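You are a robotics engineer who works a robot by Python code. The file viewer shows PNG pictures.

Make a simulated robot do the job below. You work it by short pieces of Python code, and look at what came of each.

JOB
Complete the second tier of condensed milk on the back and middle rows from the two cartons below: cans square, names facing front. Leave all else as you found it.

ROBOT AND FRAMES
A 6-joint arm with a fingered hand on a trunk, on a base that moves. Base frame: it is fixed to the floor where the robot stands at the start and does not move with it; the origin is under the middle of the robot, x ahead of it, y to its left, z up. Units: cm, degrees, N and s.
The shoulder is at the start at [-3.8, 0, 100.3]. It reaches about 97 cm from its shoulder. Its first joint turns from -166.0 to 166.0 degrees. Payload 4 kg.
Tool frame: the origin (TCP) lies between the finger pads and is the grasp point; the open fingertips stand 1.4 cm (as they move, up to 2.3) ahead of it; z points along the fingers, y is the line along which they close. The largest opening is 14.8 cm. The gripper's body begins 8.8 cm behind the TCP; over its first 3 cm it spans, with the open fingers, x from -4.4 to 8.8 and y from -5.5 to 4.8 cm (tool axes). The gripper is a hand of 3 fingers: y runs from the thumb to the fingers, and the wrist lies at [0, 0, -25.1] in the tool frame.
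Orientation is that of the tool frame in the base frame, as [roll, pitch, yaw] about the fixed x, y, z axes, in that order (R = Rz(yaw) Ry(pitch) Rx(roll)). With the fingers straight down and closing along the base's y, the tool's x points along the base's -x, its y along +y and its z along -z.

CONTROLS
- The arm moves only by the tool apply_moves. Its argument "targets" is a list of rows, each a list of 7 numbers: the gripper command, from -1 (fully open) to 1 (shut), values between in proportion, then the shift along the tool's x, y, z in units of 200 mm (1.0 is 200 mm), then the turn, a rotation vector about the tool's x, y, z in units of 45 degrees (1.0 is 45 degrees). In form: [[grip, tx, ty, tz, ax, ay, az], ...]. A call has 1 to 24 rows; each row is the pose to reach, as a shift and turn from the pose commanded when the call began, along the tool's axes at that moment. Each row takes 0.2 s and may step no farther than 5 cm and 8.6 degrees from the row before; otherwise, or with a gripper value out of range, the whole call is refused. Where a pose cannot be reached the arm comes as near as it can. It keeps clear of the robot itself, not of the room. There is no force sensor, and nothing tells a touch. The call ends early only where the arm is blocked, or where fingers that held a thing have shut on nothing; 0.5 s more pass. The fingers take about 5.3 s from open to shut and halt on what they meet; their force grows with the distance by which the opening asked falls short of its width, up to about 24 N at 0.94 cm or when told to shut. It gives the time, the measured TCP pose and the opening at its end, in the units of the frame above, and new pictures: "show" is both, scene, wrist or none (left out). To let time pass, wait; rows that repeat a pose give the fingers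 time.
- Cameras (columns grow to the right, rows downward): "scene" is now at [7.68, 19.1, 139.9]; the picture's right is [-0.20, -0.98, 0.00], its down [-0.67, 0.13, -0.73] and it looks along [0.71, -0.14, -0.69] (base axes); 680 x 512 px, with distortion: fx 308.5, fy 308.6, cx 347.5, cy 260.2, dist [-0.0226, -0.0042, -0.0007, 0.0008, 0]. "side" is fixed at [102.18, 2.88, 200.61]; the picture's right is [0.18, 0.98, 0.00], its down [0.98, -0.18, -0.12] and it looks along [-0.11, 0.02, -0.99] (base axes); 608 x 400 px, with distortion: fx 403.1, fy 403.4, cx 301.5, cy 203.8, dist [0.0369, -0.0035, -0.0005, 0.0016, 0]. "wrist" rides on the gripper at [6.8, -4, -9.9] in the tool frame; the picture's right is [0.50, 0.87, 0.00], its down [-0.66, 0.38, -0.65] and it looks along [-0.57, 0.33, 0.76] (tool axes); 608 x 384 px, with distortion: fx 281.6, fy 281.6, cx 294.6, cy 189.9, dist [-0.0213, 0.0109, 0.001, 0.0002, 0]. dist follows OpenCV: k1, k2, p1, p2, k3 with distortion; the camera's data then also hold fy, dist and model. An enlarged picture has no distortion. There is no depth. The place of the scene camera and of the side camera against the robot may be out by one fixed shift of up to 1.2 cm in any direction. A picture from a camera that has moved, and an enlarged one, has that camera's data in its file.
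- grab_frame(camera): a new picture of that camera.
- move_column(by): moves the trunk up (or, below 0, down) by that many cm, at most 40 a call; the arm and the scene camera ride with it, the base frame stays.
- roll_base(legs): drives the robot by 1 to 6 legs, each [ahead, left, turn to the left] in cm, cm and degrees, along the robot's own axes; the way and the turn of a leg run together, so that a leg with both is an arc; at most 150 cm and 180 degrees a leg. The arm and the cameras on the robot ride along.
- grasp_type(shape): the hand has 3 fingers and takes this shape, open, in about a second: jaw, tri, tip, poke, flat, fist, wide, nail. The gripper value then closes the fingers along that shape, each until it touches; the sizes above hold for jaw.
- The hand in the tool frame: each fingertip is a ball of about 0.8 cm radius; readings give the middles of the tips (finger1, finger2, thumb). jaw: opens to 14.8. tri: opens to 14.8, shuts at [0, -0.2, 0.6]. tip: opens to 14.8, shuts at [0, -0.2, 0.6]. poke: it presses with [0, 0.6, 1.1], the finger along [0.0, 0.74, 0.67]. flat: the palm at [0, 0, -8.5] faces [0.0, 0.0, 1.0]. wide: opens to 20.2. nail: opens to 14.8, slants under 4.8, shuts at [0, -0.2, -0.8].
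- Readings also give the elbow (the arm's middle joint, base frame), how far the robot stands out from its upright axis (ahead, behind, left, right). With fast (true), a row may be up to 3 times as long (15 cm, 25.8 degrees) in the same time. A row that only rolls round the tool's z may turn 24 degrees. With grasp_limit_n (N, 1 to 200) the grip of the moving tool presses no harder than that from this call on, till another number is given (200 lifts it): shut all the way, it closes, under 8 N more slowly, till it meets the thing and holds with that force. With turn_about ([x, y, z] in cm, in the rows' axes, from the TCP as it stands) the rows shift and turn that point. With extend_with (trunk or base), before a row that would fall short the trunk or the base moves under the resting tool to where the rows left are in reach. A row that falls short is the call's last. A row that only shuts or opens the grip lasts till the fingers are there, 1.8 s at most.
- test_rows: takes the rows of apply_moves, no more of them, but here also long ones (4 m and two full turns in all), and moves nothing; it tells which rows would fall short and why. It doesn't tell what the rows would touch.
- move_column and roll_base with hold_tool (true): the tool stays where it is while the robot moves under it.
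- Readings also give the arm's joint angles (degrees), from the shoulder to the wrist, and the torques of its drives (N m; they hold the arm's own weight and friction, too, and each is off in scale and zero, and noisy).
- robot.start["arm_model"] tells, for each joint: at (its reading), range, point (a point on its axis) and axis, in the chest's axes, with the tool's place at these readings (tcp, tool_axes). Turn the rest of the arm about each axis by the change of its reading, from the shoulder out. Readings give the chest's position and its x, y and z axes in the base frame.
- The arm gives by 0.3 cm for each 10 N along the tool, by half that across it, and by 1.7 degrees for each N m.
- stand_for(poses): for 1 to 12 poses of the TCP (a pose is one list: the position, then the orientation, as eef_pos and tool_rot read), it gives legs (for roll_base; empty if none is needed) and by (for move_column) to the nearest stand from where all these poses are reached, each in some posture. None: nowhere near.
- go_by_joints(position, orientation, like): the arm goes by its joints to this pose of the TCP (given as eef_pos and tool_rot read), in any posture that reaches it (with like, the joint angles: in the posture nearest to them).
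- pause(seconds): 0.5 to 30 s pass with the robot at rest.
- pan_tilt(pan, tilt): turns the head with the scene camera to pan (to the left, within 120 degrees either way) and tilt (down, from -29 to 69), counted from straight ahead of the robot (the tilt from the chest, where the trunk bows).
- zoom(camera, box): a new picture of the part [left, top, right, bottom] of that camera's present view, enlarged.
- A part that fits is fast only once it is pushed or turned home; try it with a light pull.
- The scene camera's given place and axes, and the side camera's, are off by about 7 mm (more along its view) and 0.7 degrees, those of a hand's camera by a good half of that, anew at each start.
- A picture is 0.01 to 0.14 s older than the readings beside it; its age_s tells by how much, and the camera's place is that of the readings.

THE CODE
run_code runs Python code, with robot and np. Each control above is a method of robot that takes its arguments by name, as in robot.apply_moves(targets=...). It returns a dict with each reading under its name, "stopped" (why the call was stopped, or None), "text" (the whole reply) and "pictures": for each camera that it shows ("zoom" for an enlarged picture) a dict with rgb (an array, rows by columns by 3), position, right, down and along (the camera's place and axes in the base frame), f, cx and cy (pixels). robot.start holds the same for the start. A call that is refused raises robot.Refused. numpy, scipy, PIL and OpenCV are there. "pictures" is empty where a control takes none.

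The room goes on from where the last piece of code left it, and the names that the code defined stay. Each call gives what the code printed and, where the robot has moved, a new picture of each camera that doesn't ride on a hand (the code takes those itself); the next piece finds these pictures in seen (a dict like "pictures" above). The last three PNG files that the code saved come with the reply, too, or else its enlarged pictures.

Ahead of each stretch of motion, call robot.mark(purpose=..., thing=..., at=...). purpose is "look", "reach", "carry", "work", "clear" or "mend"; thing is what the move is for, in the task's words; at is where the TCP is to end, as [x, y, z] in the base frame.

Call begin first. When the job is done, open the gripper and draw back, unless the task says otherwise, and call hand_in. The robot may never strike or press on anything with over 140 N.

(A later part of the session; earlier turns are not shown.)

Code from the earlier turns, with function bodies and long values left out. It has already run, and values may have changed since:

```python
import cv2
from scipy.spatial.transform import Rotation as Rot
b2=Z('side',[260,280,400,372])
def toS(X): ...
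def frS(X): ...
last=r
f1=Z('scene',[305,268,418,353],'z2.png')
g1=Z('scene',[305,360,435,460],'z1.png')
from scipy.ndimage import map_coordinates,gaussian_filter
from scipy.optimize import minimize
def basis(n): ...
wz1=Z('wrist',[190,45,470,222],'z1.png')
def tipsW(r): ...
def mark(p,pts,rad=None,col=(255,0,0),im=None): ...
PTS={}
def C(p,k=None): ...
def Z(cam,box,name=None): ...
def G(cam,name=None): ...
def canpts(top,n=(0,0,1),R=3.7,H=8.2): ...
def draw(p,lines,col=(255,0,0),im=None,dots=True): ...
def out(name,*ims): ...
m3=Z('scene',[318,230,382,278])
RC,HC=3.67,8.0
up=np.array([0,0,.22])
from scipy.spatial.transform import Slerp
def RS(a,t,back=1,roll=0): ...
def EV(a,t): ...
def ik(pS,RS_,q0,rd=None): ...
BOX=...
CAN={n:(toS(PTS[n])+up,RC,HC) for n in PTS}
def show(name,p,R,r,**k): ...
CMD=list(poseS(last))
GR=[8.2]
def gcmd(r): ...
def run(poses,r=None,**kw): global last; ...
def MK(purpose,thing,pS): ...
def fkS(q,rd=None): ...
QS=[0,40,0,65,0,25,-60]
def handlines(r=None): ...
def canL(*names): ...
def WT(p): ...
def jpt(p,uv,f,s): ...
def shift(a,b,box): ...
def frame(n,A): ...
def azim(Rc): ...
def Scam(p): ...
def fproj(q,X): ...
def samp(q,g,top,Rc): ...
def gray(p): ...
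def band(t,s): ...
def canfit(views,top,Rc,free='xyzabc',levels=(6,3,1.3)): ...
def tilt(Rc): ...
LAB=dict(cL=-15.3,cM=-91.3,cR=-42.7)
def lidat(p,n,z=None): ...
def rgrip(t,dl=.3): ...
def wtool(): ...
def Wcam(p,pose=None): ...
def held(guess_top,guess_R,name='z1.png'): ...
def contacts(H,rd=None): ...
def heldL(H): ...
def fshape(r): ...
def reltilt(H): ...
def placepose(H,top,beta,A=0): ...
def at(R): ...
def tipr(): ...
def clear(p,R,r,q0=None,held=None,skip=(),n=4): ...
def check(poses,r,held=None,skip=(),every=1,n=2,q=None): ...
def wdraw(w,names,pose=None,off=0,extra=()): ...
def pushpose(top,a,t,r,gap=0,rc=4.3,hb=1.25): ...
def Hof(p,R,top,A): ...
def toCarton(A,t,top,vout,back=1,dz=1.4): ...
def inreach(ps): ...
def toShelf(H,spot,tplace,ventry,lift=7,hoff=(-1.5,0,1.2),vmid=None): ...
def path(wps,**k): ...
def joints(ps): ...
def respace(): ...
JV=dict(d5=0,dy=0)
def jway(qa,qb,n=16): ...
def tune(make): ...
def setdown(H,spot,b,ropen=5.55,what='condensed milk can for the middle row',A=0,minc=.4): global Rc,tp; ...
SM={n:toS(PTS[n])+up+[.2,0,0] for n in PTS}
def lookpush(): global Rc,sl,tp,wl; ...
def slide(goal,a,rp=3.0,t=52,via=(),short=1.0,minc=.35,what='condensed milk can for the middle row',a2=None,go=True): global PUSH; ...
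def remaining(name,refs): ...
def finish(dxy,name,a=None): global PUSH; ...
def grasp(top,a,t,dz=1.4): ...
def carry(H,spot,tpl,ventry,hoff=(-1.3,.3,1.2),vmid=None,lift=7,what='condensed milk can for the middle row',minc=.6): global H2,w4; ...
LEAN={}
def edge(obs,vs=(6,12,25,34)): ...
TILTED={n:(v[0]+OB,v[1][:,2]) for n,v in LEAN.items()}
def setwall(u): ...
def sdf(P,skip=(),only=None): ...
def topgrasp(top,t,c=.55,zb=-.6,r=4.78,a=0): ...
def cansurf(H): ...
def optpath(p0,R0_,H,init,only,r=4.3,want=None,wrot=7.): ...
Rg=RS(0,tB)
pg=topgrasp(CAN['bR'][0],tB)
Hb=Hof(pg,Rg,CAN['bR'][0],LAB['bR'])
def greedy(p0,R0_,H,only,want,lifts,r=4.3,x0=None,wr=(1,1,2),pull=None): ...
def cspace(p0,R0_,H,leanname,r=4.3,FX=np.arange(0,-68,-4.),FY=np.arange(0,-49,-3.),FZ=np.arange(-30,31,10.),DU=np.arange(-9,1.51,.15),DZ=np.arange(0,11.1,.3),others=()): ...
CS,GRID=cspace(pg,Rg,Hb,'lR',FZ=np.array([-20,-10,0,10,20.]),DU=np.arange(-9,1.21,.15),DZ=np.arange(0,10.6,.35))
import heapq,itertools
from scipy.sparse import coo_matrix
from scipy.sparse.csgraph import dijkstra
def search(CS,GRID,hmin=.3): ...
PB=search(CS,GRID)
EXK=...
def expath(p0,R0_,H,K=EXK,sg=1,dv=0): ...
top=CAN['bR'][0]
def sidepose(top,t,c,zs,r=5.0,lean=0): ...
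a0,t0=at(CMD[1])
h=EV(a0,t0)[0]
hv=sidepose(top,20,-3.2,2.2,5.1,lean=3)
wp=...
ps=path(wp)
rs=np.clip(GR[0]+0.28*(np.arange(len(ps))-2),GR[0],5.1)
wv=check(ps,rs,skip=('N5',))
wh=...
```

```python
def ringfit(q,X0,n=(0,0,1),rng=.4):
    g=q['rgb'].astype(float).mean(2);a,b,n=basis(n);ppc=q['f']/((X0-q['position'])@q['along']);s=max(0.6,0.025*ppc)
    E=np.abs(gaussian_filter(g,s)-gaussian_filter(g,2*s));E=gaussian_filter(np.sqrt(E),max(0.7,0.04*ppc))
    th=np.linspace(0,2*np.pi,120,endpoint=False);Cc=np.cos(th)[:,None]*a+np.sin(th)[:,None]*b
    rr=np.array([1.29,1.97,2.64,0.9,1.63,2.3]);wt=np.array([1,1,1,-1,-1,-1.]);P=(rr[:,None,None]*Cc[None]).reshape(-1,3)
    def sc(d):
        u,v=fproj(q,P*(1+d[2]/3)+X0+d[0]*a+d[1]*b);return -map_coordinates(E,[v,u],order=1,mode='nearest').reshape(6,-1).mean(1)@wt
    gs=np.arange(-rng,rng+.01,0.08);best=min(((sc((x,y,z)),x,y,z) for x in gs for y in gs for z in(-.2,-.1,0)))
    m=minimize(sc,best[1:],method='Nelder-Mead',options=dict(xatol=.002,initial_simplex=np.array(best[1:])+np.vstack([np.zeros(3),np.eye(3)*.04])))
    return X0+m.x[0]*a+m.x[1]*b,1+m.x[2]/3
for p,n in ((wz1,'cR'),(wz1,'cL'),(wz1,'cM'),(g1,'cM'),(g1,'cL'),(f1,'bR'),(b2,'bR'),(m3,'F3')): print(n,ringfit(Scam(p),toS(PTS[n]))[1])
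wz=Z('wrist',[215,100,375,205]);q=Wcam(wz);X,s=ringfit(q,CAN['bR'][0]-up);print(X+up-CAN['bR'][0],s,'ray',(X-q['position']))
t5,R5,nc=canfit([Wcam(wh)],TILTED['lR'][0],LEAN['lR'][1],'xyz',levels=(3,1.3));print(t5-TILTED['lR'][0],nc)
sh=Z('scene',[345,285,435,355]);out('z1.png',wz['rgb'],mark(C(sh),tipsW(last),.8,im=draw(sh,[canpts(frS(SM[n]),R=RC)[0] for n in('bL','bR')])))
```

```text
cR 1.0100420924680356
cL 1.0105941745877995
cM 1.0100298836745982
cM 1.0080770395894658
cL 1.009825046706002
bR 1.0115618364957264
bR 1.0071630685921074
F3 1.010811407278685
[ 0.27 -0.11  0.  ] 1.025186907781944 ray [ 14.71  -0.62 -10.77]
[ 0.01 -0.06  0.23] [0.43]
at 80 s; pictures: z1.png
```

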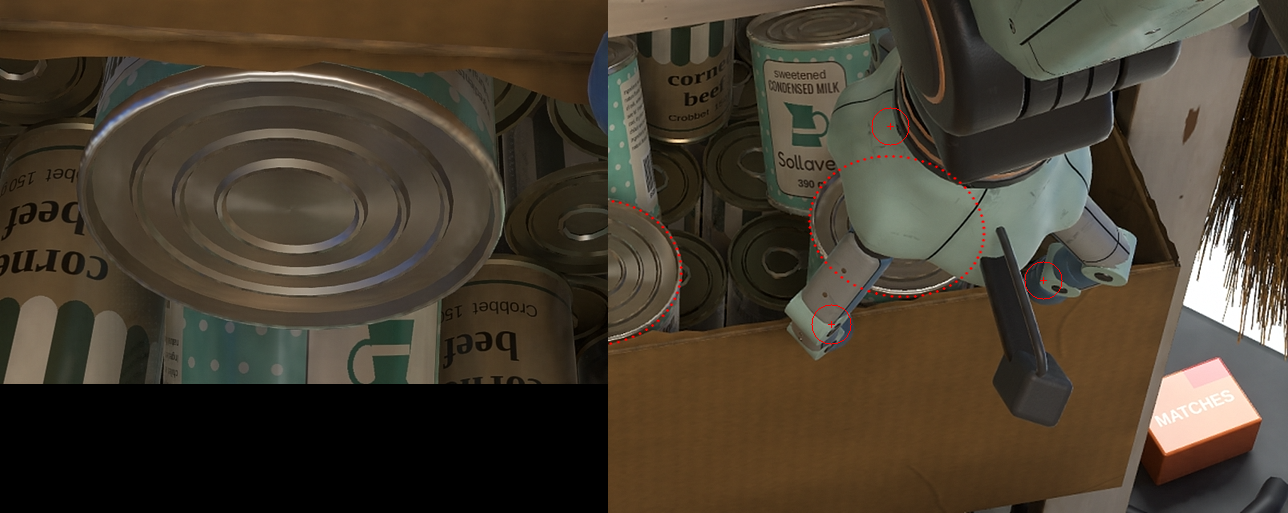

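```python
def shiftlow(d):
    d=np.array(d,float)
    for n in CAN:
        if n[0] in 'bcl': CAN[n]=(CAN[n][0]+d,)+CAN[n][1:]
    for n in TILTED: TILTED[n]=(TILTED[n][0]+d,TILTED[n][1])
    for n in ('cartF','cartR','cartL','cartfill','fasciaL'): BOX[n]=list(np.array(BOX[n])+np.repeat(d,2))
shiftlow([.03,-.08,.2]);top=CAN['bR'][0]
def wayin(top,tB=13.5):
    return path([sidepose(top,21,-1.5,1.3,5.1)+(1.2,),sidepose(top,21.5,-.4,.75,5.1)+(.9,),sidepose(top,20,.25,-.05,5.1)+(.7,),sidepose(top,17,.42,-.9,4.8)+(.6,),sidepose(top,tB+1.5,.48,-1.6,4.8)+(.5,),sidepose(top,tB,.52,-2.25,4.8)+(.4,)],wmax=4)
ps=wayin(top);rs=[5.1 if p[2]>top[2]+1.2 else 4.82 for p,R in ps];print(rs)
check(ps,rs,n=4)
run(ps,rs);print(last['joint torques'])
wA=Z('wrist',[140,90,460,300])
run([ps[-1]],.8);print(last['joint torques'])
wB=Z('wrist',[140,90,460,300]);out('z1.png',wA['rgb'],wB['rgb'])
def lidpose(w,top,n=(0,0,1)):
    q=Wcam(w);n=np.array(n,float);X,s=ringfit(q,top-.22*n,n);return q['position']+(X-q['position'])*1.010/s+.22*n
tb=lidpose(wB,top);print(lidpose(wA,top)-top,tb-top);Hb=Hof(*CMD,tb,LAB['bR']);contacts(Hb)
```

```text
[5.1, 5.1, 5.1, 5.1, 5.1, 4.82, 4.82, 4.82, 4.82, 4.82, 4.82]
0 [-7.09 12.05 65.4 ] [ 6. 20.] [  3.  48.   0.  89.  -3.  12. -61.] 0.0 [(0.83, 'f1', 'fasciaL'), (1.04, 'f0', 'cartF'), (1.33, 'f2', 'cartF'), (2.69, 'f0', 'bR')]
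1 [-6.14 12.01 65.02] [ 2. 21.] [  3.  49.   0.  87.   6.  12. -69.] 0.0 [(0.47, 'f0', 'cartF'), (0.56, 'f2', 'cartF'), (0.59, 'f1', 'fasciaL'), (1.94, 'f0', 'bR')]
2 [-5.26 12.   64.62] [ 0. 21.] [  3.  51.   0.  84.   9.  13. -72.] 0.0 [(0.18, 'f0', 'cartF'), (0.18, 'f2', 'cartF'), (0.4, 'f1', 'fasciaL'), (1.26, 'f0', 'bR')]
3 [-4.63 12.   64.17] [ 0. 21.] [  3.  52.   0.  82.   8.  14. -71.] 0.0 [(0.31, 'f0', 'cartF'), (0.31, 'f2', 'cartF'), (0.34, 'f1', 'fasciaL'), (0.76, 'f0', 'bR')]
4 [-4.22 12.   63.63] [-0. 20.] [  3.  53.   0.  80.   7.  16. -70.] 0.0 [(0.41, 'f0', 'cartF'), (0.41, 'f2', 'cartF'), (0.45, 'f1', 'fasciaL'), (0.49, 'f0', 'bR')]
5 [-4.02 12.   63.07] [ 0. 19.] [  3.  55.   0.  77.   6.  18. -69.] 0.0 [(0.14, 'f0', 'bR'), (0.14, 'f2', 'bR'), (0.45, 'f0', 'cartF'), (0.45, 'f2', 'cartF')]
6 [-3.92 12.   62.51] [-0. 17.] [  3.  56.   0.  75.   5.  21. -68.] 0.0 [(0.11, 'f0', 'bR'), (0.11, 'f2', 'bR'), (0.32, 'f0', 'cartF'), (0.32, 'f2', 'cartF')]
7 [-3.86 12.   62.01] [-0. 16.] [  3.  57.   0.  73.   4.  23. -67.] 0.0 [(0.1, 'f0', 'bR'), (0.1, 'f2', 'bR'), (0.12, 'f0', 'cartF'), (0.12, 'f2', 'cartF')]
8 [-3.82 12.   61.57] [ 0. 15.] [  3.  58.   0.  71.   3.  25. -66.] 0.0 [(-0.0, 'f0', 'cartF'), (-0.0, 'f2', 'cartF'), (0.09, 'f0', 'bR'), (0.09, 'f2', 'bR')]
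9 [-3.79 12.   61.22] [ 0. 14.] [  3.  59.   0.  70.   3.  26. -66.] 0.0 [(-0.07, 'f1', 'lR'), (-0.05, 'f0', 'cartF'), (-0.05, 'f2', 'cartF'), (0.09, 'f0', 'bR')]
10 [-3.78 12.   61.04] [-0. 13.] [  3.  59.   0.  69.   3.  27. -66.] 0.0 [(-0.2, 'f1', 'lR'), (-0.11, 'f0', 'cartF'), (-0.11, 'f2', 'cartF'), (0.08, 'f0', 'bR')]
t 82.3 at [-3.77 11.99 60.92] err [ 0.   -0.01 -0.12] [-0.24 -0.13 -0.33] w 7.89 tips r [4.73 4.72 4.75] z [0.54 0.63 0.61] q [3.0, 59.4, 0.0, 68.9, 2.4, 26.8, -65.0] chest [53.59, -2.07, 100.99]
[0.08, -29.54, -1.48, -4.45, -0.15, 0.3, -0.09]
t 83.7 at [-3.78 11.96 60.89] err [-0.01 -0.04 -0.15] [-0.33 -0.08 -0.35] w 6.87 tips r [4.48 3.67 4.41] z [0.53 0.63 0.65] q [3.0, 59.5, 0.0, 68.8, 2.2, 27.0, -65.0] chest [53.6, -2.08, 101.0]
[0.17, -29.93, -1.42, -4.29, -0.07, 0.34, 0.1]
[ 0.04  0.07 -0.28] [-0.08  0.1  -0.27]
 tip 0 ahead -1.35 left 3.90 up -1.87 radius 4.13
 tip 1 ahead 4.19 left -0.13 up -0.64 radius 4.19
 tip 2 ahead -1.58 left -3.89 up -2.05 radius 4.20
 relative tilt 13.499999999999902
at 84 s; pictures: scene, side, z1.png
```

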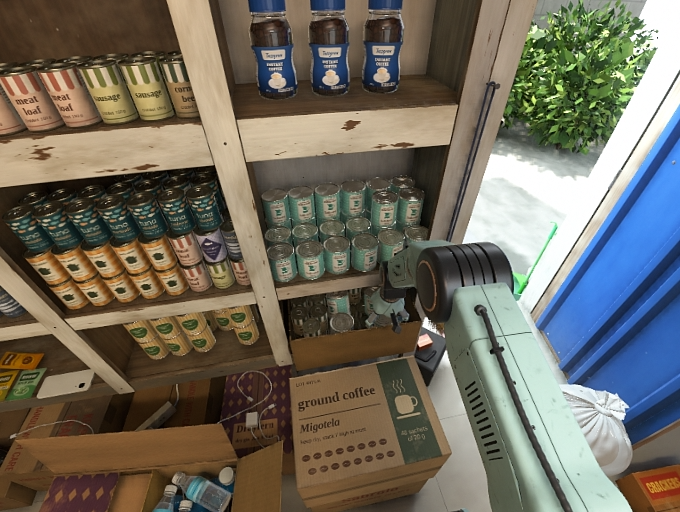

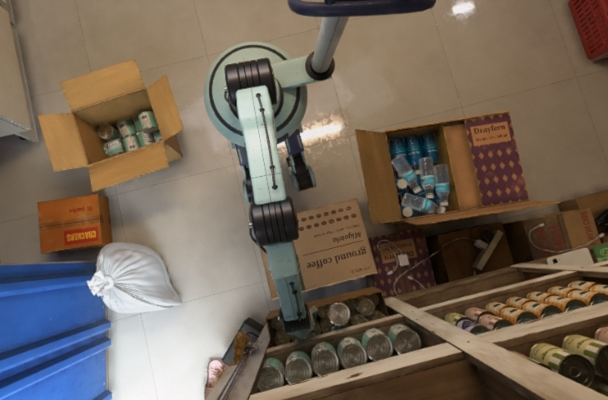

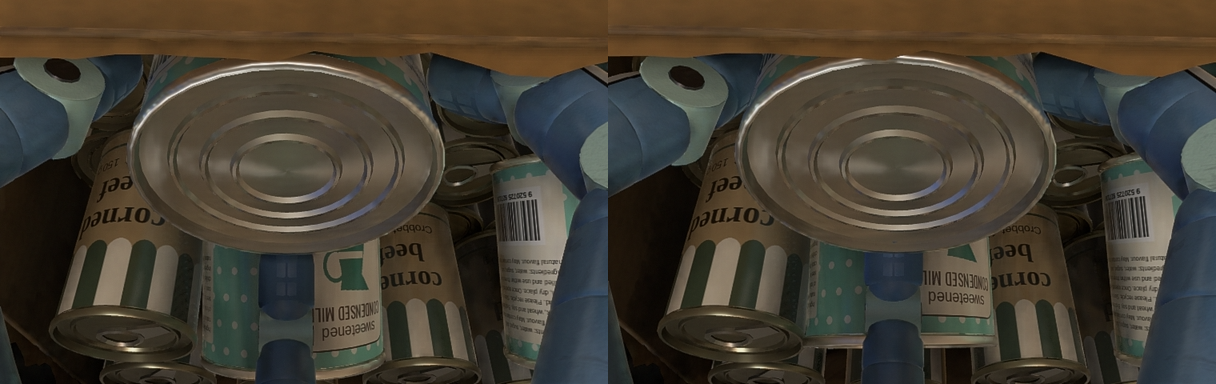

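```python
wC=G('wrist');sC=Z('scene',[345,275,425,335])
def leanfit(views,n,phis=(8,16,24,33)):
    top0,R0c=TILTED[n][0],LEAN[n][1];res=[]
    for ph in phis:
        Q=Rot.from_euler('y',ph-np.degrees(np.arcsin(R0c[0,2])),degrees=True).as_matrix();Rg_=Q@R0c;c,s=np.cos(np.radians(ph)),np.sin(np.radians(ph))
        g=np.array([CAN['b'+n[1]][0][0]+RC+RC*c+8*s,top0[1],54.1+RC*s+8*c]);o=canfit(views,g,Rg_);res.append(o);print(ph,o[0],tilt(o[1]),azim(o[1]),o[2])
    return max(res,key=lambda o:sum(o[2]))
o=leanfit([Wcam(wC),Scam(sC)],'lR')
out('z1.png',cv2.resize(wdraw(wC,[],extra=canpts(o[0],o[1][:,2],RC,HC)),None,fx=1.3,fy=1.3),sC['rgb'])
```

```text
8 [ 3.25 12.61 63.65] [-6.88  5.64] 32.50313865346595 [0.03, 0.19]
16 [ 5.16 12.1  62.8 ] [17.14  0.74] 36.60572391702917 [0.19, 0.61]
24 [ 4.04 12.68 64.44] [13.6   0.39] 28.46969585879904 [0.11, 0.36]
33 [ 5.78 12.98 64.59] [8.79 7.04] 25.153130250738144 [-0.02, 0.07]
at 84 s; pictures: z1.png
```

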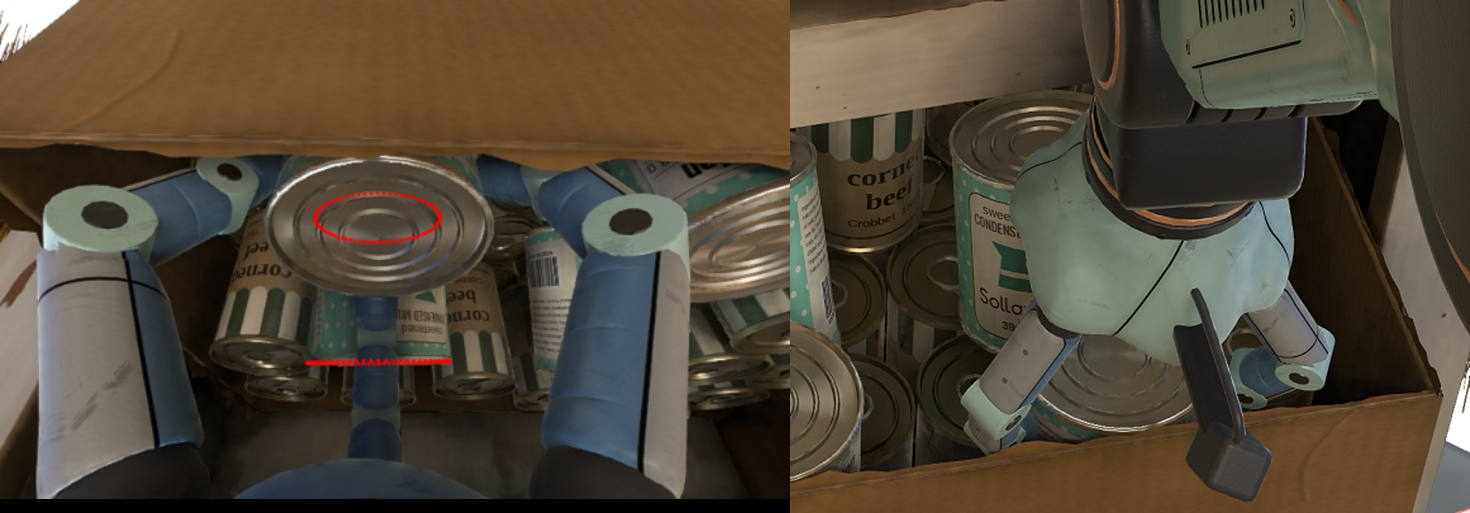

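```python
Hb=Hof(*CMD,tb+[0,0,.1],LAB['bR'])
EXK[-5:]=[[-39,-38,-10,0,6.2],[-37,-37,-10,-.7,7.7],[-29,-32,-10,-1.7,9.5],[-19,-24,-10,-3.6,10.7],[-9,-14,-10,-8.5,10.8]]
ps=path(expath(*CMD,Hb,dv=-1.2),wmax=5.6,smooth=1.5);print(len(ps))
wv=check(ps,4.3,held=Hb,skip=('bR','lR'),n=3,every=3)
if inreach(ps):
    MK('carry','condensed milk can, to be turned on the coffee carton',[-24,11,57])
    run(ps,.8);print(last['joint torques'])
    wC=G('wrist','z1.png');sC=Z('scene',[320,270,440,380],'z2.png')
```

```text
24
0 [-3.7  11.9  61.28] [ 0. 14.] [  3.  59.   0.  70.   3.  26. -66.] 0.0 [(-0.02, 'can', 'cartF'), (0.01, 'can', 'cartfill'), (0.19, 'f0', 'cartF')]
1 [-3.59 11.77 61.73] [ 3. 16.] [  3.  58.   0.  72.   2.  23. -65.] 0.0 [(0.16, 'can', 'cartF'), (0.35, 'can', 'cartfill'), (0.42, 'f2', 'cartF')]
2 [-3.58 11.83 62.1 ] [18. 18.] [  1.  57.   0.  74. -13.  22. -49.] 0.0 [(0.18, 'can', 'cartF'), (0.5, 'can', 'cartfill'), (0.54, 'f0', 'cartF')]
3 [-3.6  11.96 62.4 ] [33. 20.] [ -1.  57.   0.  74. -30.  23. -30.] 0.0 [(0.19, 'can', 'cartF'), (0.57, 'can', 'cartfill'), (0.59, 'f0', 'cartF')]
4 [-3.61 12.08 62.65] [43. 24.] [ -3.  57.   0.  74. -43.  27. -16.] 0.0 [(0.18, 'can', 'cartF'), (0.63, 'can', 'cartfill'), (0.66, 'f0', 'cartF')]
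5 [-3.62 12.2  62.9 ] [51. 28.] [ -6.  58.   0.  73. -51.  32.  -5.] 0.0 [(0.18, 'can', 'cartF'), (0.72, 'f0', 'cartF'), (0.75, 'can', 'cartfill')]
6 [-3.59 12.31 63.16] [58. 33.] [ -8.  60.   0.  71. -57.  38.   1.] 0.0 [(0.21, 'can', 'cartF'), (0.78, 'f0', 'cartF'), (0.84, 'body', 'fasciaL')]
7 [-3.57 12.42 63.43] [62. 38.] [-10.  62.   0.  68. -61.  44.   5.] 0.0 [(0.25, 'can', 'cartF'), (0.71, 'f0', 'cartF'), (0.83, 'body', 'fasciaL')]
8 [-3.54 12.56 63.73] [65. 43.] [-11.  64.   0.  66. -65.  49.   9.] 0.0 [(0.34, 'can', 'cartF'), (0.59, 'f0', 'cartF'), (0.88, 'body', 'fasciaL')]
9 [-3.52 12.74 64.07] [67. 48.] [-13.  66.   0.  64. -69.  54.  13.] 0.0 [(0.42, 'can', 'cartF'), (0.64, 'f0', 'cartF'), (0.85, 'f0', 'bL')]
12 [-4.05 12.99 65.12] [61. 59.] [-15.  66.   0.  70. -85.  60.  37.] 0.0 [(0.53, 'can', 'cartF'), (0.66, 'f0', 'cartF'), (0.69, 'f0', 'bL')]
13 [-4.4  12.98 65.48] [58. 62.] [-16.  66.   0.  74. -92.  60.  47.] 0.0 [(0.46, 'can', 'cartF'), (0.56, 'f0', 'cartF'), (0.59, 'f1', 'fasciaL')]
14 [-4.97 12.9  66.36] [54. 63.] [-15.  63.   0.  81. -98.  59.  56.] 0.0 [(0.48, 'can', 'cartF'), (0.59, 'f0', 'cartF'), (0.94, 'f1', 'fasciaL')]
15 [-5.48 12.83 67.42] [52. 62.] [ -15.   60.    0.   85. -100.   58.   59.] 0.0 [(0.57, 'can', 'cartF'), (1.1, 'f1', 'fasciaL'), (1.47, 'f0', 'cartF')]
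17 [-6.48 12.52 69.54] [48. 55.] [ -13.   52.    0.   94. -103.   49.   60.] 0.0 [(0.46, 'can', 'cartF'), (1.29, 'f1', 'fasciaL'), (3.22, 'can', 'fasciaL')]
18 [-7.1  12.31 70.39] [45. 51.] [ -11.   48.    0.   97. -104.   43.   59.] 0.0 [(0.4, 'can', 'cartF'), (1.58, 'f1', 'fasciaL'), (3.4, 'can', 'fasciaL')]
21 [-10.56  11.62  71.69] [34. 36.] [  -5.   38.    0.  106. -101.   23.   51.] 0.0 [(1.86, 'can', 'cartF'), (4.6, 'f1', 'fasciaL'), (6.03, 'can', 'cartR')]
23 [-12.95  11.31  71.85] [28. 29.] [ -2.  35.   0. 109. -93.  14.  41.] 0.0 [(2.96, 'can', 'cartF'), (6.66, 'can', 'cartR'), (6.85, 'f1', 'fasciaL')]
t 89.0 at [-12.95  11.16  71.69] err [-0.   -0.15 -0.16] [-0.42  0.18 -0.18] w 6.88 tips r [4.56 3.52 4.41] z [0.62 0.47 0.65] q [-1.8, 35.2, 0.0, 108.7, -92.8, 14.5, 40.7] chest [53.61, -2.07, 101.0]
[-0.45, -28.82, -1.36, -5.32, -0.25, 0.54, 0.14]
at 89 s; pictures: scene, side, z1.png, z2.png
```

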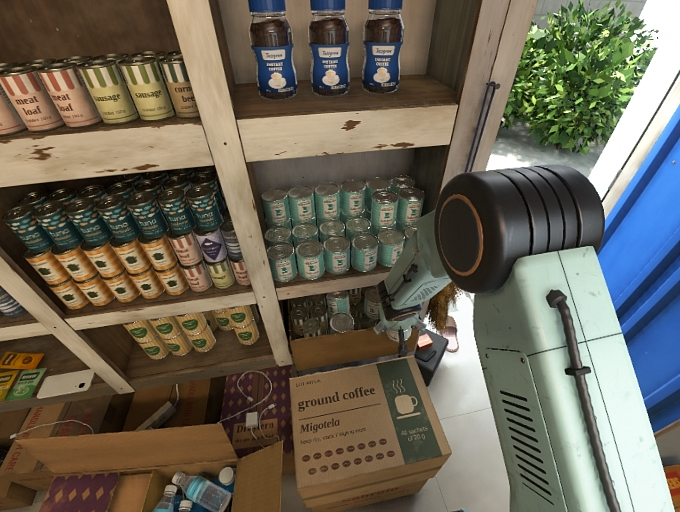

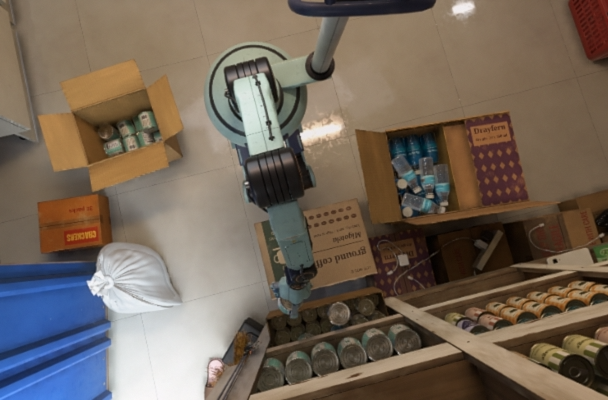

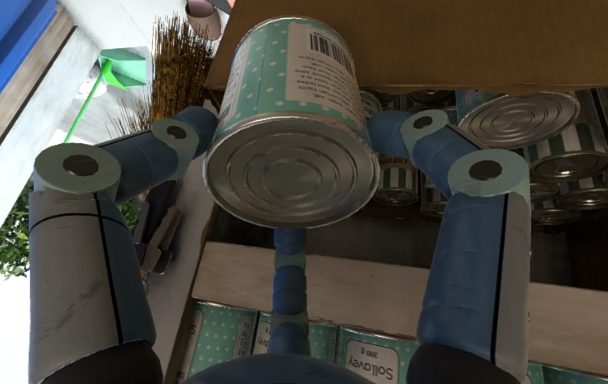

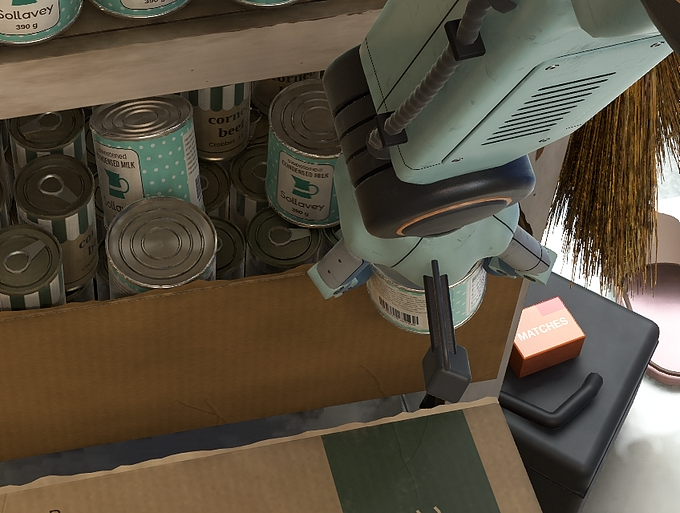

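```python
RV=3.6
def edgefit(q,top,Rc_):
    g=gaussian_filter(q['rgb'].astype(float),(.8,.8,0));gx=np.gradient(g,axis=1);gy=np.gradient(g,axis=0);GM=np.sqrt(np.sqrt((gx**2+gy**2).sum(2)))
    gg=q['rgb'].astype(float).mean(2);E=np.sqrt(np.abs(gaussian_filter(gg,.7)-gaussian_filter(gg,1.4)));th=np.linspace(0,2*np.pi,120,endpoint=False);Cc=np.stack([np.cos(th),np.sin(th),0*th],1)
    def app(x): R2=Rc_@Rot.from_rotvec([x[3]*.15,x[4]*.15,0]).as_matrix();return top+x[:3],R2
    x=np.zeros(5)
    for s in (4,2,1):
        G1=gaussian_filter(GM,s);E1=gaussian_filter(E,min(s,2))
        def sc(x):
            t_,R2=app(x);c=Cc@R2.T;n=R2[:,2];S_=lambda I,P:map_coordinates(I,fproj(q,P)[::-1],order=1,mode='nearest')
            v=S_(G1,t_+RV*c-.08*n).mean();B=t_-7.95*n+RV*c;V=q['position']-B;w=np.clip((V*c).sum(1)/np.linalg.norm(V,axis=1)*8,0,1);v+=(S_(G1,B)*w).sum()/w.sum()
            v+=.7*sum(wt*S_(E1,t_-.22*n+1.01*rr*c).mean() for rr,wt in zip([1.29,1.97,2.64,0.9,1.63,2.3],[1,1,1,-1,-1,-1]));return -v
        x=min((minimize(sc,x+d,method='Nelder-Mead',options=dict(initial_simplex=x+d+np.vstack([np.zeros(5),np.eye(5)*.06*s]))) for d in [np.zeros(5)]+list(np.random.default_rng(0).normal(0,.07*s,(5,5)))),key=lambda m:m.fun).x
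    return app(x)
t_,R_=edgefit(Wcam(wC),CMD[0]+CMD[1]@Hb[0],CMD[1]@Hb[1]);Hb2=((t_-CMD[0])@CMD[1],CMD[1].T@R_);contacts(Hb2);print(Hb2[0],Hb[0],Hb2[1][:,2],Hb[1][:,2])
out('z1.png',cv2.resize(wdraw(wC,[],extra=canpts(t_,R_[:,2],RV,HC)),None,fx=1.5,fy=1.5))
CAN.pop('bR');TILTED.pop('lR')
tl,Rl,nc=canfit([Scam(sC)],[2.5,12.1,62.0],frame([0,0,1],37),'xyc');print(tl,azim(Rl),nc);SM['lR']=tl;CAN['lR']=(tl+[.2,0,.1],RC,HC);LAB['lR']=azim(Rl)
def toTemp(H,spot,A):
    pp,Rp=placepose(H,spot,0,A);mid=Slerp([0,1],Rot.from_matrix([CMD[1],Rp]))([.3,.85]).as_matrix()
    return pp,Rp,path([(np.array([-18.,CMD[0][1],70.5]),mid[0]),(pp+[0,0,5],mid[1]),(pp+[0,0,1.0],Rp,1.8),(pp,Rp,.45)],wmax=8)
pp,Rp,ps=toTemp(Hb2,[-25,11,58.15],55);check(ps,4.3,held=Hb2,every=2)
```

```text
tip 0 ahead -1.39 left 3.84 up -2.14 radius 4.08
 tip 1 ahead 4.18 left 0.03 up -0.82 radius 4.18
 tip 2 ahead -1.34 left -3.99 up -2.16 radius 4.21
 relative tilt 11.813212384971267
[ 0.43 -0.07 -1.19] [ 0.25 -0.03 -1.07] [-0.18  0.1  -0.98] [-0.2   0.12 -0.97]
[ 3.39 12.14 62.  ] 33.99793761939092 [0.22]
0 [-13.44  11.31  71.72] [26. 28.] [ -1.  35.   0. 110. -98.  13.  43.] 0.0 [(3.2, 'can', 'cartF'), (6.9, 'can', 'cartR')]
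2 [-15.54  11.31  71.16] [15. 26.] [   2.   33.    0.  114. -131.    7.   60.] 0.0 [(3.95, 'can', 'cartF'), (7.65, 'can', 'cartR')]
4 [-17.71  11.31  70.49] [ 3. 24.] [   3.   33.    0.  116. -164.    3.   78.] 1.16 [(5.41, 'can', 'cartF'), (8.83, 'can', 'cartR')]
5 [-18.63  11.34  69.72] [-4. 23.] [   3.   33.    0.  116. -164.    1.   70.] 2.27 [(6.08, 'can', 'cartF'), (9.39, 'can', 'cartR')]
6 [-19.47  11.38  68.73] [-11.  21.] [  8.  34.   0. 117. -71.  -9. -34.] 0.0 [(6.84, 'can', 'cartF'), (9.93, 'f1', 'cartF')]
8 [-21.13  11.47  66.73] [-26.  18.] [ 10.  37.   0. 116. -94. -12. -26.] 0.0 [(8.63, 'can', 'cartF'), (8.88, 'can', 'coffee')]
10 [-22.79  11.55  64.72] [-43.  16.] [  11.   40.    0.  113. -112.  -16.  -24.] 0.0 [(7.02, 'can', 'coffee'), (10.45, 'can', 'cartF')]
12 [-24.43  11.63  62.69] [-64.  14.] [  11.   43.    0.  111. -127.  -19.  -25.] 0.0 [(5.16, 'can', 'coffee'), (10.23, 'f0', 'coffee')]
14 [-24.99  11.66  59.77] [-89.  12.] [  11.   48.    0.  105. -141.  -23.  -25.] 0.0 [(2.41, 'can', 'coffee'), (7.51, 'f0', 'coffee')]
16 [-24.99  11.66  57.65] [-102.   12.] [  10.   51.    0.  101. -147.  -24.  -25.] 0.0 [(0.38, 'can', 'coffee'), (5.48, 'f0', 'coffee')]
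17 [-24.99  11.66  57.26] [-102.   12.] [  10.   52.    0.  101. -147.  -24.  -25.] 0.0 [(-0.01, 'can', 'coffee'), (5.09, 'f0', 'coffee')]
18 [-24.99  11.66  57.07] [-102.   12.] [  10.   52.    0.  101. -147.  -24.  -25.] 0.0 [(-0.2, 'can', 'coffee'), (4.9, 'f0', 'coffee')]
at 89 s; pictures: z1.png
```

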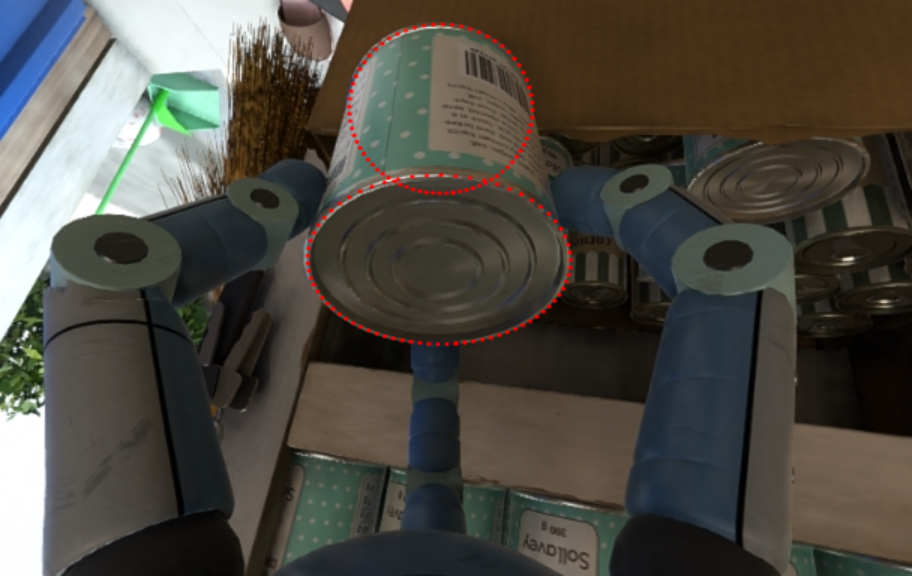

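```python
def toTemp(H,spot,A,qg):
    pp,Rp=placepose(H,spot,0,A);JV.update(d5=0,dy=0);qb,e=ik(pp+[0,0,7],Rp,qg);print(qb,e)
    return pp,Rp,path(jway(last['joint angles'],qb)+[(pp+[0,0,1.0],Rp,2.2),(pp,Rp,.45)],wmax=8.2)
pp,Rp,ps=toTemp(Hb2,[-30,15,58.15],-88,[0,45,0,110,-20,25,70]);wv=check(ps[:-3],4.3,held=Hb2,every=2)
if wv>.5 and inreach(ps):
    MK('carry','condensed milk can, to be turned on the coffee carton',pp)
    run(ps,.8);print(last['joint torques'])
    MK('clear','condensed milk can on the coffee carton',pp);run([ps[-1]],5.4)
    wC=G('wrist','z1.png');sC=Z('scene',[305,268,418,353],'z2.png')
```

```text
[ -4.61  39.28   0.   115.79 -30.8   22.35  86.78] 3.620258211135667e-14
0 [-13.5   11.2   71.45] [30. 28.] [ -2.  35.   0. 109. -91.  15.  43.] 0.0 [(2.94, 'can', 'cartF'), (6.76, 'can', 'cartR')]
2 [-15.83  11.08  69.98] [37. 25.] [ -2.  36.   0. 110. -81.  16.  49.] 0.0 [(3.52, 'can', 'cartF'), (7.6, 'can', 'cartR')]
4 [-18.44  11.24  68.57] [45. 22.] [ -3.  37.   0. 111. -72.  17.  56.] 0.0 [(5.93, 'can', 'cartF'), (9.25, 'f0', 'cartF')]
6 [-21.19  11.61  67.26] [55. 19.] [ -3.  37.   0. 112. -62.  18.  64.] 0.0 [(8.75, 'can', 'cartF'), (9.52, 'can', 'coffee')]
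8 [-24.05  12.23  66.08] [68. 16.] [ -4.  38.   0. 113. -52.  20.  71.] 0.0 [(8.51, 'can', 'coffee'), (11.64, 'can', 'cartF')]
10 [-26.96  13.11  65.06] [86. 13.] [ -4.  39.   0. 114. -42.  21.  78.] 0.0 [(7.64, 'can', 'coffee'), (12.76, 'f2', 'coffee')]
12 [-29.76  14.2   64.1 ] [109.  12.] [ -5.  39.   0. 115. -33.  22.  85.] 0.0 [(6.8, 'can', 'coffee'), (11.94, 'f2', 'coffee')]
14 [-30.4   14.48  60.53] [115.  12.] [ -5.  45.   0. 114. -35.  20.  91.] 0.0 [(3.26, 'can', 'coffee'), (8.36, 'f0', 'coffee')]
15 [-30.4   14.48  58.59] [115.  12.] [ -5.  47.   0. 112. -38.  19.  94.] 0.0 [(1.32, 'can', 'coffee'), (6.42, 'f0', 'coffee')]
t 93.8 at [-30.36  14.31  56.89] err [ 0.04 -0.17 -0.18] [ 0.12  0.01 -0.04] w 6.87 tips r [4.54 3.52 4.28] z [0.38 0.47 0.5 ] q [-4.3, 49.6, 0.0, 111.1, -39.7, 17.7, 96.0] chest [53.57, -2.08, 101.0]
[-0.51, -21.84, -1.12, -0.37, 0.03, 0.13, 0.05]
t 95.7 at [-30.37  14.46  57.02] err [ 0.03 -0.01 -0.05] [ 0.14  0.14 -0.15] w 9.16 tips r [5.51 5.41 5.44] z [0.71 0.6  0.53] q [-4.3, 49.7, 0.0, 111.0, -39.6, 17.6, 95.9] chest [53.57, -2.07, 101.0]
at 96 s; pictures: scene, side, z1.png, z2.png
```

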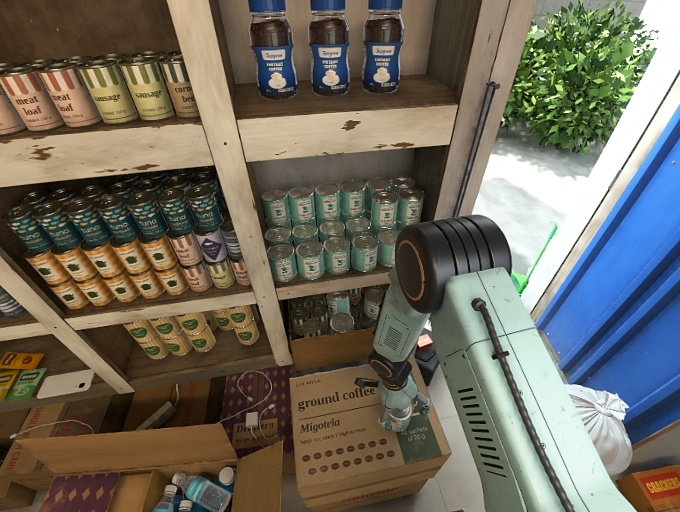

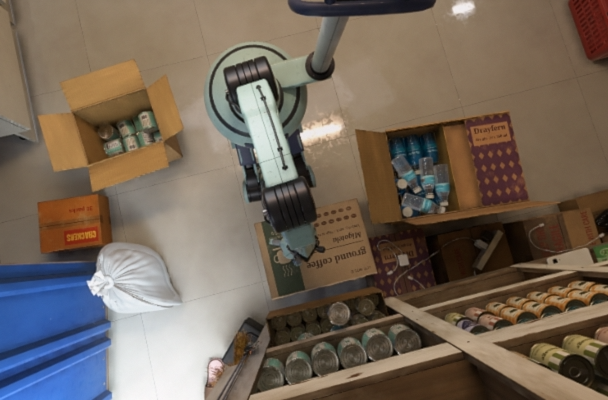

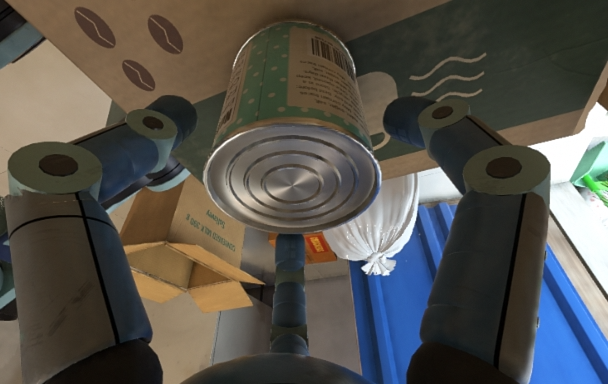

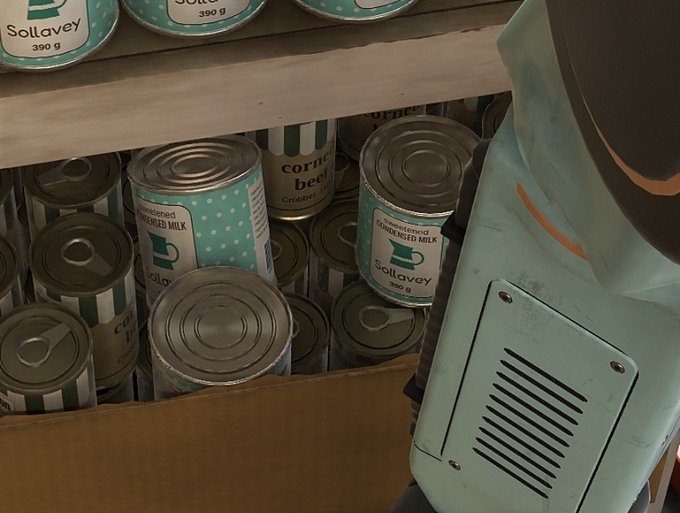

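```python
t_,R_=edgefit(Wcam(wC),np.array([-30,15,58.25]),frame([0,0,1],-88));print('t1',t_,tilt(R_));CAN['t1']=(np.r_[t_[:2],58.24],RC,HC);LAB['t1']=-88
x=lidat(sC,[2.8,12.1,62.0])[0];tl,Rl,nc=canfit([Scam(sC)],x,frame([0,0,1],35),'xyc');print(x,tl,azim(Rl),nc);SM['lR']=tl;CAN['lR']=(tl+[.2,0,.1],RC,HC);LAB['lR']=azim(Rl)
print('bL',lidat(sC,SM['bL'])[0]-SM['bL'])
o=leanfit([Scam(sC)],'lL',(22,27,32));shiftlow([0,.05,-.12])
TILTED['lL']=(o[0]+[.2,0,.08],o[1][:,2]);LEAN['lL']=o[:2]
top=CAN['bL'][0];setwall(top[0]-RC+.03);print(top)
p_,R_=sidepose(top,14.3,.52,-2.25,4.8);show('grasp',p_,R_,4.8,q0=QS,n=8);Hb=Hof(p_,R_,top,LAB['bL'])
for sg,dv in ((-1,-1.5),(1,-3.5)):
    ps=path(expath(p_,R_,Hb,sg=sg,dv=dv),wmax=5.6,smooth=1.5,start=(p_,R_));print(len(ps))
    q=[0,55,0,75,0,34,-60];mins={}
    for p,R in ps:
        q,e,res=clear(p,R,4.3,q,Hb,('bL',),12)
        for d_,a_,b_ in res: mins[a_,b_]=min(mins.get((a_,b_),9),d_)
        if e>.1: print('ik',q)
    print(sg,q.round(),sorted(mins.items(),key=lambda k:k[1])[:10])
```

```text
t1 [-30.07  14.85  58.23] [-0.23  0.22]
[ 3.3  12.03 62.  ] [ 3.49 12.34 62.  ] 28.507363410062005 [0.18]
bL [-0.02 -0.03 -0.  ]
22 [ 6.13 24.53 62.79] [23.45  1.6 ] 49.252734190402094 [0.64]
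27 [ 6.1  24.53 62.84] [23.44  1.59] 49.24028949301402 [0.64]
32 [ 9.99 24.4  59.66] [27.81  1.67] 45.81208079970769 [0.16]
[-3.94 25.06 62.09]
grasp [-3.55 25.06 60.97] [ -9.  60.   0.  68.  -8.  27. -46.] 0.0 [(-0.32, 'f1', 'lL'), (-0.12, 'f0', 'cartF'), (-0.12, 'f2', 'cartF'), (0.06, 'f0', 'bL'), (0.06, 'f2', 'bL'), (0.55, 'body', 'fasciaL'), (0.7, 'f1', 'bL'), (1.46, 'f0', 'cbL0')]
24
ik [  12.04   63.49    0.     78.13   96.9    57.94 -172.  ]
ik [  11.78   60.76    0.     80.96   97.01   56.19 -172.  ]
ik [  11.03   56.99    0.     85.13   97.58   52.59 -172.  ]
ik [   9.61   52.48    0.     89.96   98.76   46.9  -172.  ]
ik [   7.86   48.33    0.     94.32  100.06   40.68 -172.  ]
ik [   5.78   44.64    0.     98.16  101.49   34.05 -172.  ]
ik [   3.54   41.4     0.    101.63  102.96   27.47 -172.  ]
ik [   1.25   38.57    0.    105.19  104.12   21.18 -172.  ]
-1 [  -2.   35.    0.  109.  101.   13. -166.] [(('can', 'lL'), -0.34), (('can', 'cartF'), 0.06), (('f1', 'lL'), 0.11), (('can', 'cartfill'), 0.19), (('f0', 'cartF'), 0.19), (('f2', 'cartF'), 0.19), (('f1', 'fasciaL'), 0.51), (('body', 'fasciaL'), 0.58), (('can', 'cbL1'), 1.15), (('f0', 'cbL0'), 1.69)]
25
1 [-14.  37.   0. 106. -82.  22.  40.] [(('can', 'lL'), -0.27), (('can', 'cartF'), 0.03), (('f0', 'cbL0'), 0.06), (('f1', 'lL'), 0.09), (('can', 'cartfill'), 0.14), (('f0', 'cartF'), 0.15), (('f2', 'cartF'), 0.15), (('f1', 'fasciaL'), 0.44), (('body', 'fasciaL'), 0.56), (('can', 'cbL1'), 2.12)]
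at 96 s; pictures: none, as the robot has not moved
```

```python
def summary(ps,r,H=None,skip=(),q=None,k=8):
    q=last['joint angles'] if q is None else q;mins={};rs=np.broadcast_to(r,len(ps));Q=[]
    for (p,R),r_ in zip(ps,rs):
        q,e,res=clear(p,R,r_,q,H,skip,12);Q.append(q)
        for d_,a_,b_ in res: mins[a_,b_]=min(mins.get((a_,b_),9),d_)
        if e>.1: print('ik',q)
    m=sorted(mins.items(),key=lambda k:k[1])[:k];print(len(ps),'rows; wrist',np.array(Q)[::max(1,len(Q)//6),4:].round().astype(int).tolist(),q.round(),m);return m[0][1]
summary(path(expath(p_,R_,Hb,dv=-4.6),wmax=5.9,smooth=1.5,start=(p_,R_)),4.3,Hb,('bL',),[0,55,0,75,0,34,-60])
for A0 in (25,32,39,46): 
    o=canfit([Scam(sC)],x,frame([0,0,1],A0));print(o[0],tilt(o[1]),azim(o[1]),o[2])
hv=sidepose(top,20,-3.2,2.3,5.1,lean=0)
p1=CMD[0]+[0,0,5];qa,_=ik(p1,CMD[1],last['joint angles']);qb,_=ik(hv[0]+[-3,0,2],RS(0,17),[-9,45,0,95,0,15,-50]);print(qa,qb)
ps=path([(p1,CMD[1],2.5)]+jway(qa,qb)+[hv+(2.0,)],wmax=8.3)
wv=summary(ps,5.1)
if wv>.25 and inreach(ps):
    MK('reach','condensed milk can in the corned beef carton',p_)
    run(ps,[5.4]*4+[5.1]*(len(ps)-4))
    wz=Z('wrist',[215,100,375,205]);tb=lidpose(wz,top);print('offset',tb-top)
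    wh=G('wrist');out('z1.png',cv2.resize(wdraw(wh,['bL','lR','cbL0','cbL1'],extra=canpts(*TILTED['lL'],RC,HC)),None,fx=2,fy=2,interpolation=cv2.INTER_CUBIC))
```

```text
24 rows; wrist [[-8, 26, -45], [-38, 30, -13], [-58, 54, 7], [-76, 66, 29], [-91, 61, 53], [-92, 36, 50]] [-13.  37.   0. 106. -84.  21.  41.] [(('can', 'lL'), -0.26), (('can', 'cartF'), 0.02), (('f1', 'lL'), 0.08), (('can', 'cartfill'), 0.12), (('f0', 'cartF'), 0.13), (('f2', 'cartF'), 0.13), (('f1', 'fasciaL'), 0.53), (('body', 'fasciaL'), 0.56)]
[-2.23 13.5  68.84] [-6.95 -1.06] 39.326529398289395 [0.18]
[-0.93 13.66 68.44] [-1.04 -4.55] 26.026818640479558 [0.16]
[-1.57 13.39 68.06] [-7.12 -2.4 ] 35.84724120099229 [0.15]
[-2.15 13.58 68.81] [-7.89 -2.71] 35.426252120828316 [0.15]
[ -4.56  42.28   0.   114.55 -33.12  20.86  89.23] [-10.03  43.67   0.    92.91 -16.69  16.16 -35.54]
19 rows; wrist [[-38, 18, 94], [-32, 20, 77], [-28, 19, 50], [-25, 18, 23], [-21, 17, -4], [-18, 16, -30], [-20, 14, -33]] [-10.  48.   0.  88. -20.  14. -33.] [(('f0', 't1'), 0.19), (('f2', 't1'), 0.49), (('f1', 'fasciaL'), 0.73), (('f1', 't1'), 1.17), (('f0', 'cartF'), 1.95), (('f2', 'cartF'), 1.95), (('f0', 'bL'), 3.34), (('f2', 'bL'), 3.34)]
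at 96 s; pictures: none, as the robot has not moved
```

```python
rs=[5.4]*4+[5.1]*(len(ps)-4)
if summary(ps,rs,k=3)>.4 and inreach(ps):
    MK('reach','condensed milk can in the corned beef carton',p_)
    run(ps,rs)
    wz=Z('wrist',[215,100,375,205]);tb=lidpose(wz,top);print('offset',tb-top)
    wh=G('wrist');out('z1.png',cv2.resize(wdraw(wh,['bL','lR','cbL0','cbL1'],extra=canpts(*TILTED['lL'],RC,HC)),None,fx=2,fy=2,interpolation=cv2.INTER_CUBIC))
```

```text
19 rows; wrist [[-38, 18, 94], [-32, 20, 77], [-28, 19, 50], [-25, 18, 23], [-21, 17, -4], [-18, 16, -30], [-20, 14, -33]] [-10.  48.   0.  88. -20.  14. -33.] [(('f0', 't1'), 0.49), (('f1', 'fasciaL'), 0.73), (('f2', 't1'), 0.79)]
t 99.9 at [-7.62 24.77 65.7 ] err [-0.29 -0.28 -0.08] [ 0.09 -0.02 -0.01] w 8.53 tips r [5.12 5.05 5.08] z [0.6  0.66 0.62] q [-9.5, 48.0, 0.0, 88.2, -20.3, 13.8, -32.5] chest [53.58, -2.08, 101.0]
offset [ 0.17  0.22 -0.16]
at 100 s; pictures: scene, side, z1.png
```

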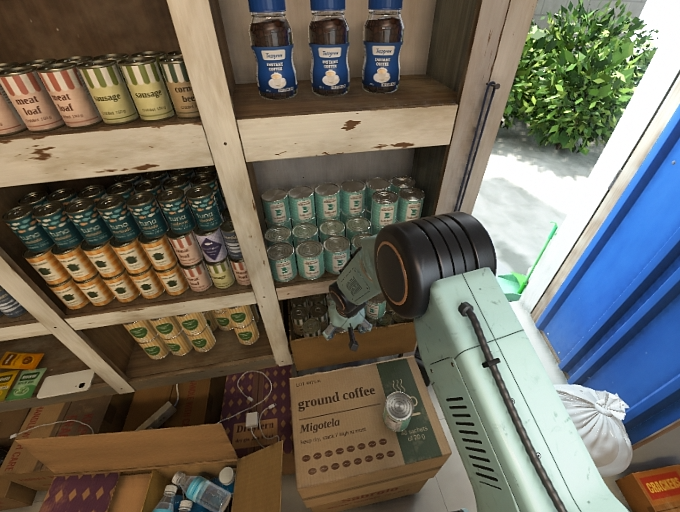

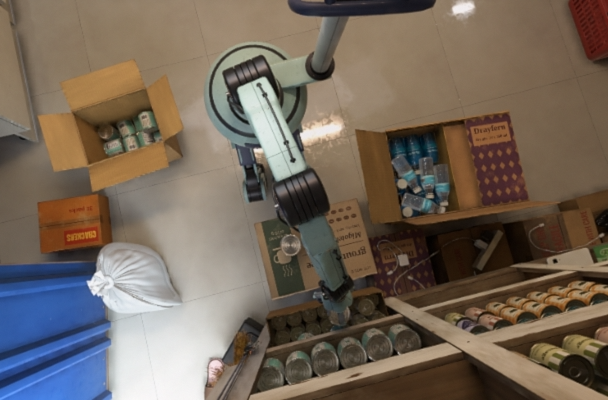

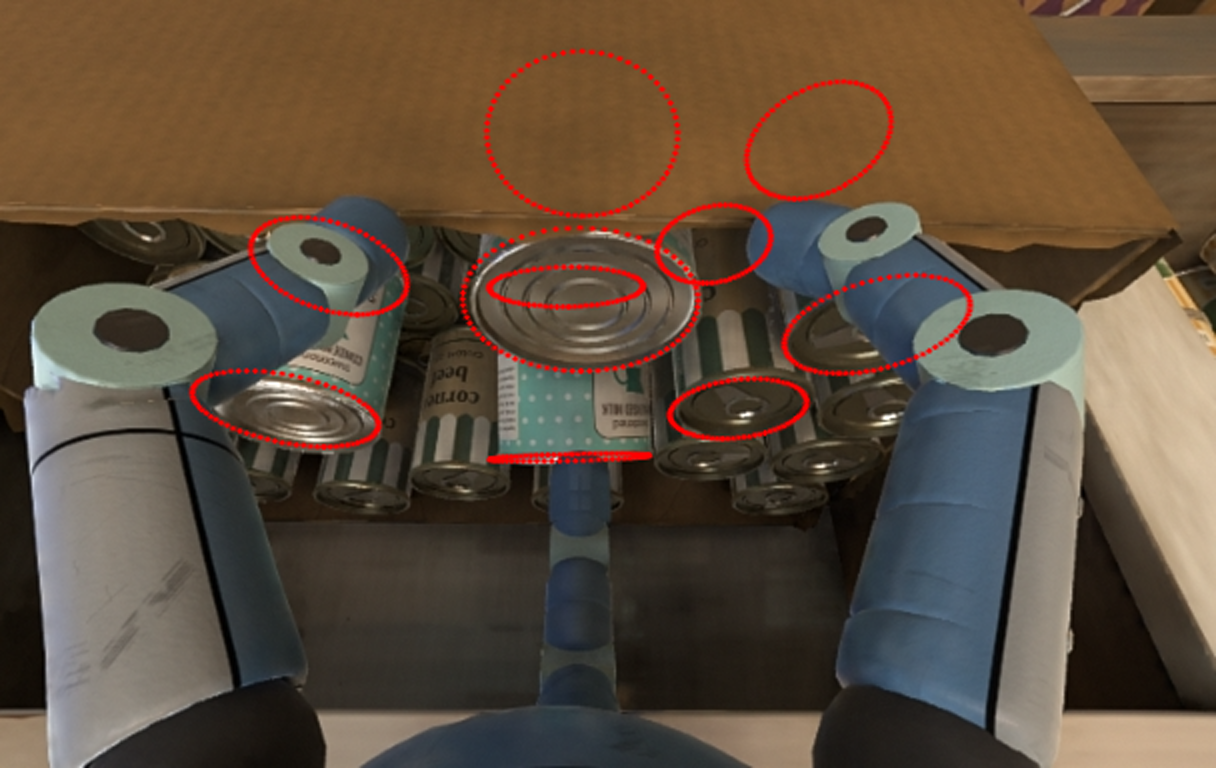

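```python
shiftlow([.08,.13,-.1]);top=CAN['bL'][0]
ps=wayin(top,14.3);rs=[5.1 if p[2]>top[2]+1.2 else 4.82 for p,R in ps]
summary(ps,rs)
run(ps+[ps[-1]],rs+[.8]);print(last['joint torques'])
wB=Z('wrist',[140,90,460,300]);sC=Z('scene',[305,268,418,353]);out('z1.png',wB['rgb'],sC['rgb'])
tb=lidpose(wB,top);print(tb-top);Hb=Hof(*CMD,tb+[0,0,.1],LAB['bL']);contacts(Hb)
```

```text
11 rows; wrist [[-20, 14, -33], [-20, 14, -33], [-20, 15, -33], [-18, 16, -35], [-16, 17, -38], [-13, 20, -40], [-11, 22, -42], [-10, 24, -44], [-9, 25, -44], [-8, 27, -45], [-8, 27, -45]] [ -9.  60.   0.  67.  -8.  27. -45.] [(('f1', 'lL'), -0.34), (('f0', 'cartF'), -0.12), (('f2', 'cartF'), -0.12), (('f0', 'bL'), 0.08), (('f2', 'bL'), 0.08), (('f1', 'fasciaL'), 0.21), (('body', 'fasciaL'), 0.55), (('f1', 'bL'), 0.68)]
t 103.5 at [-3.3  25.17 61.91] err [ 0.18 -0.02  1.04] [-0.03 -2.02  0.02] w 7.05 tips r [4.51 3.42 4.35] z [0.55 0.06 0.5 ] q [-8.9, 58.8, 0.0, 69.6, -9.6, 24.8, -43.8] chest [53.44, -1.96, 100.91]
[0.63, -12.94, -1.54, -0.34, -0.15, 0.74, 0.09]
[-0.29  0.09 -0.02]
 tip 0 ahead -1.12 left 3.96 up -2.23 radius 4.11
 tip 1 ahead 4.00 left -0.17 up -0.42 radius 4.00
 tip 2 ahead -1.26 left -3.89 up -2.22 radius 4.09
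 relative tilt 14.299999999999985
at 104 s; pictures: scene, side, z1.png
```

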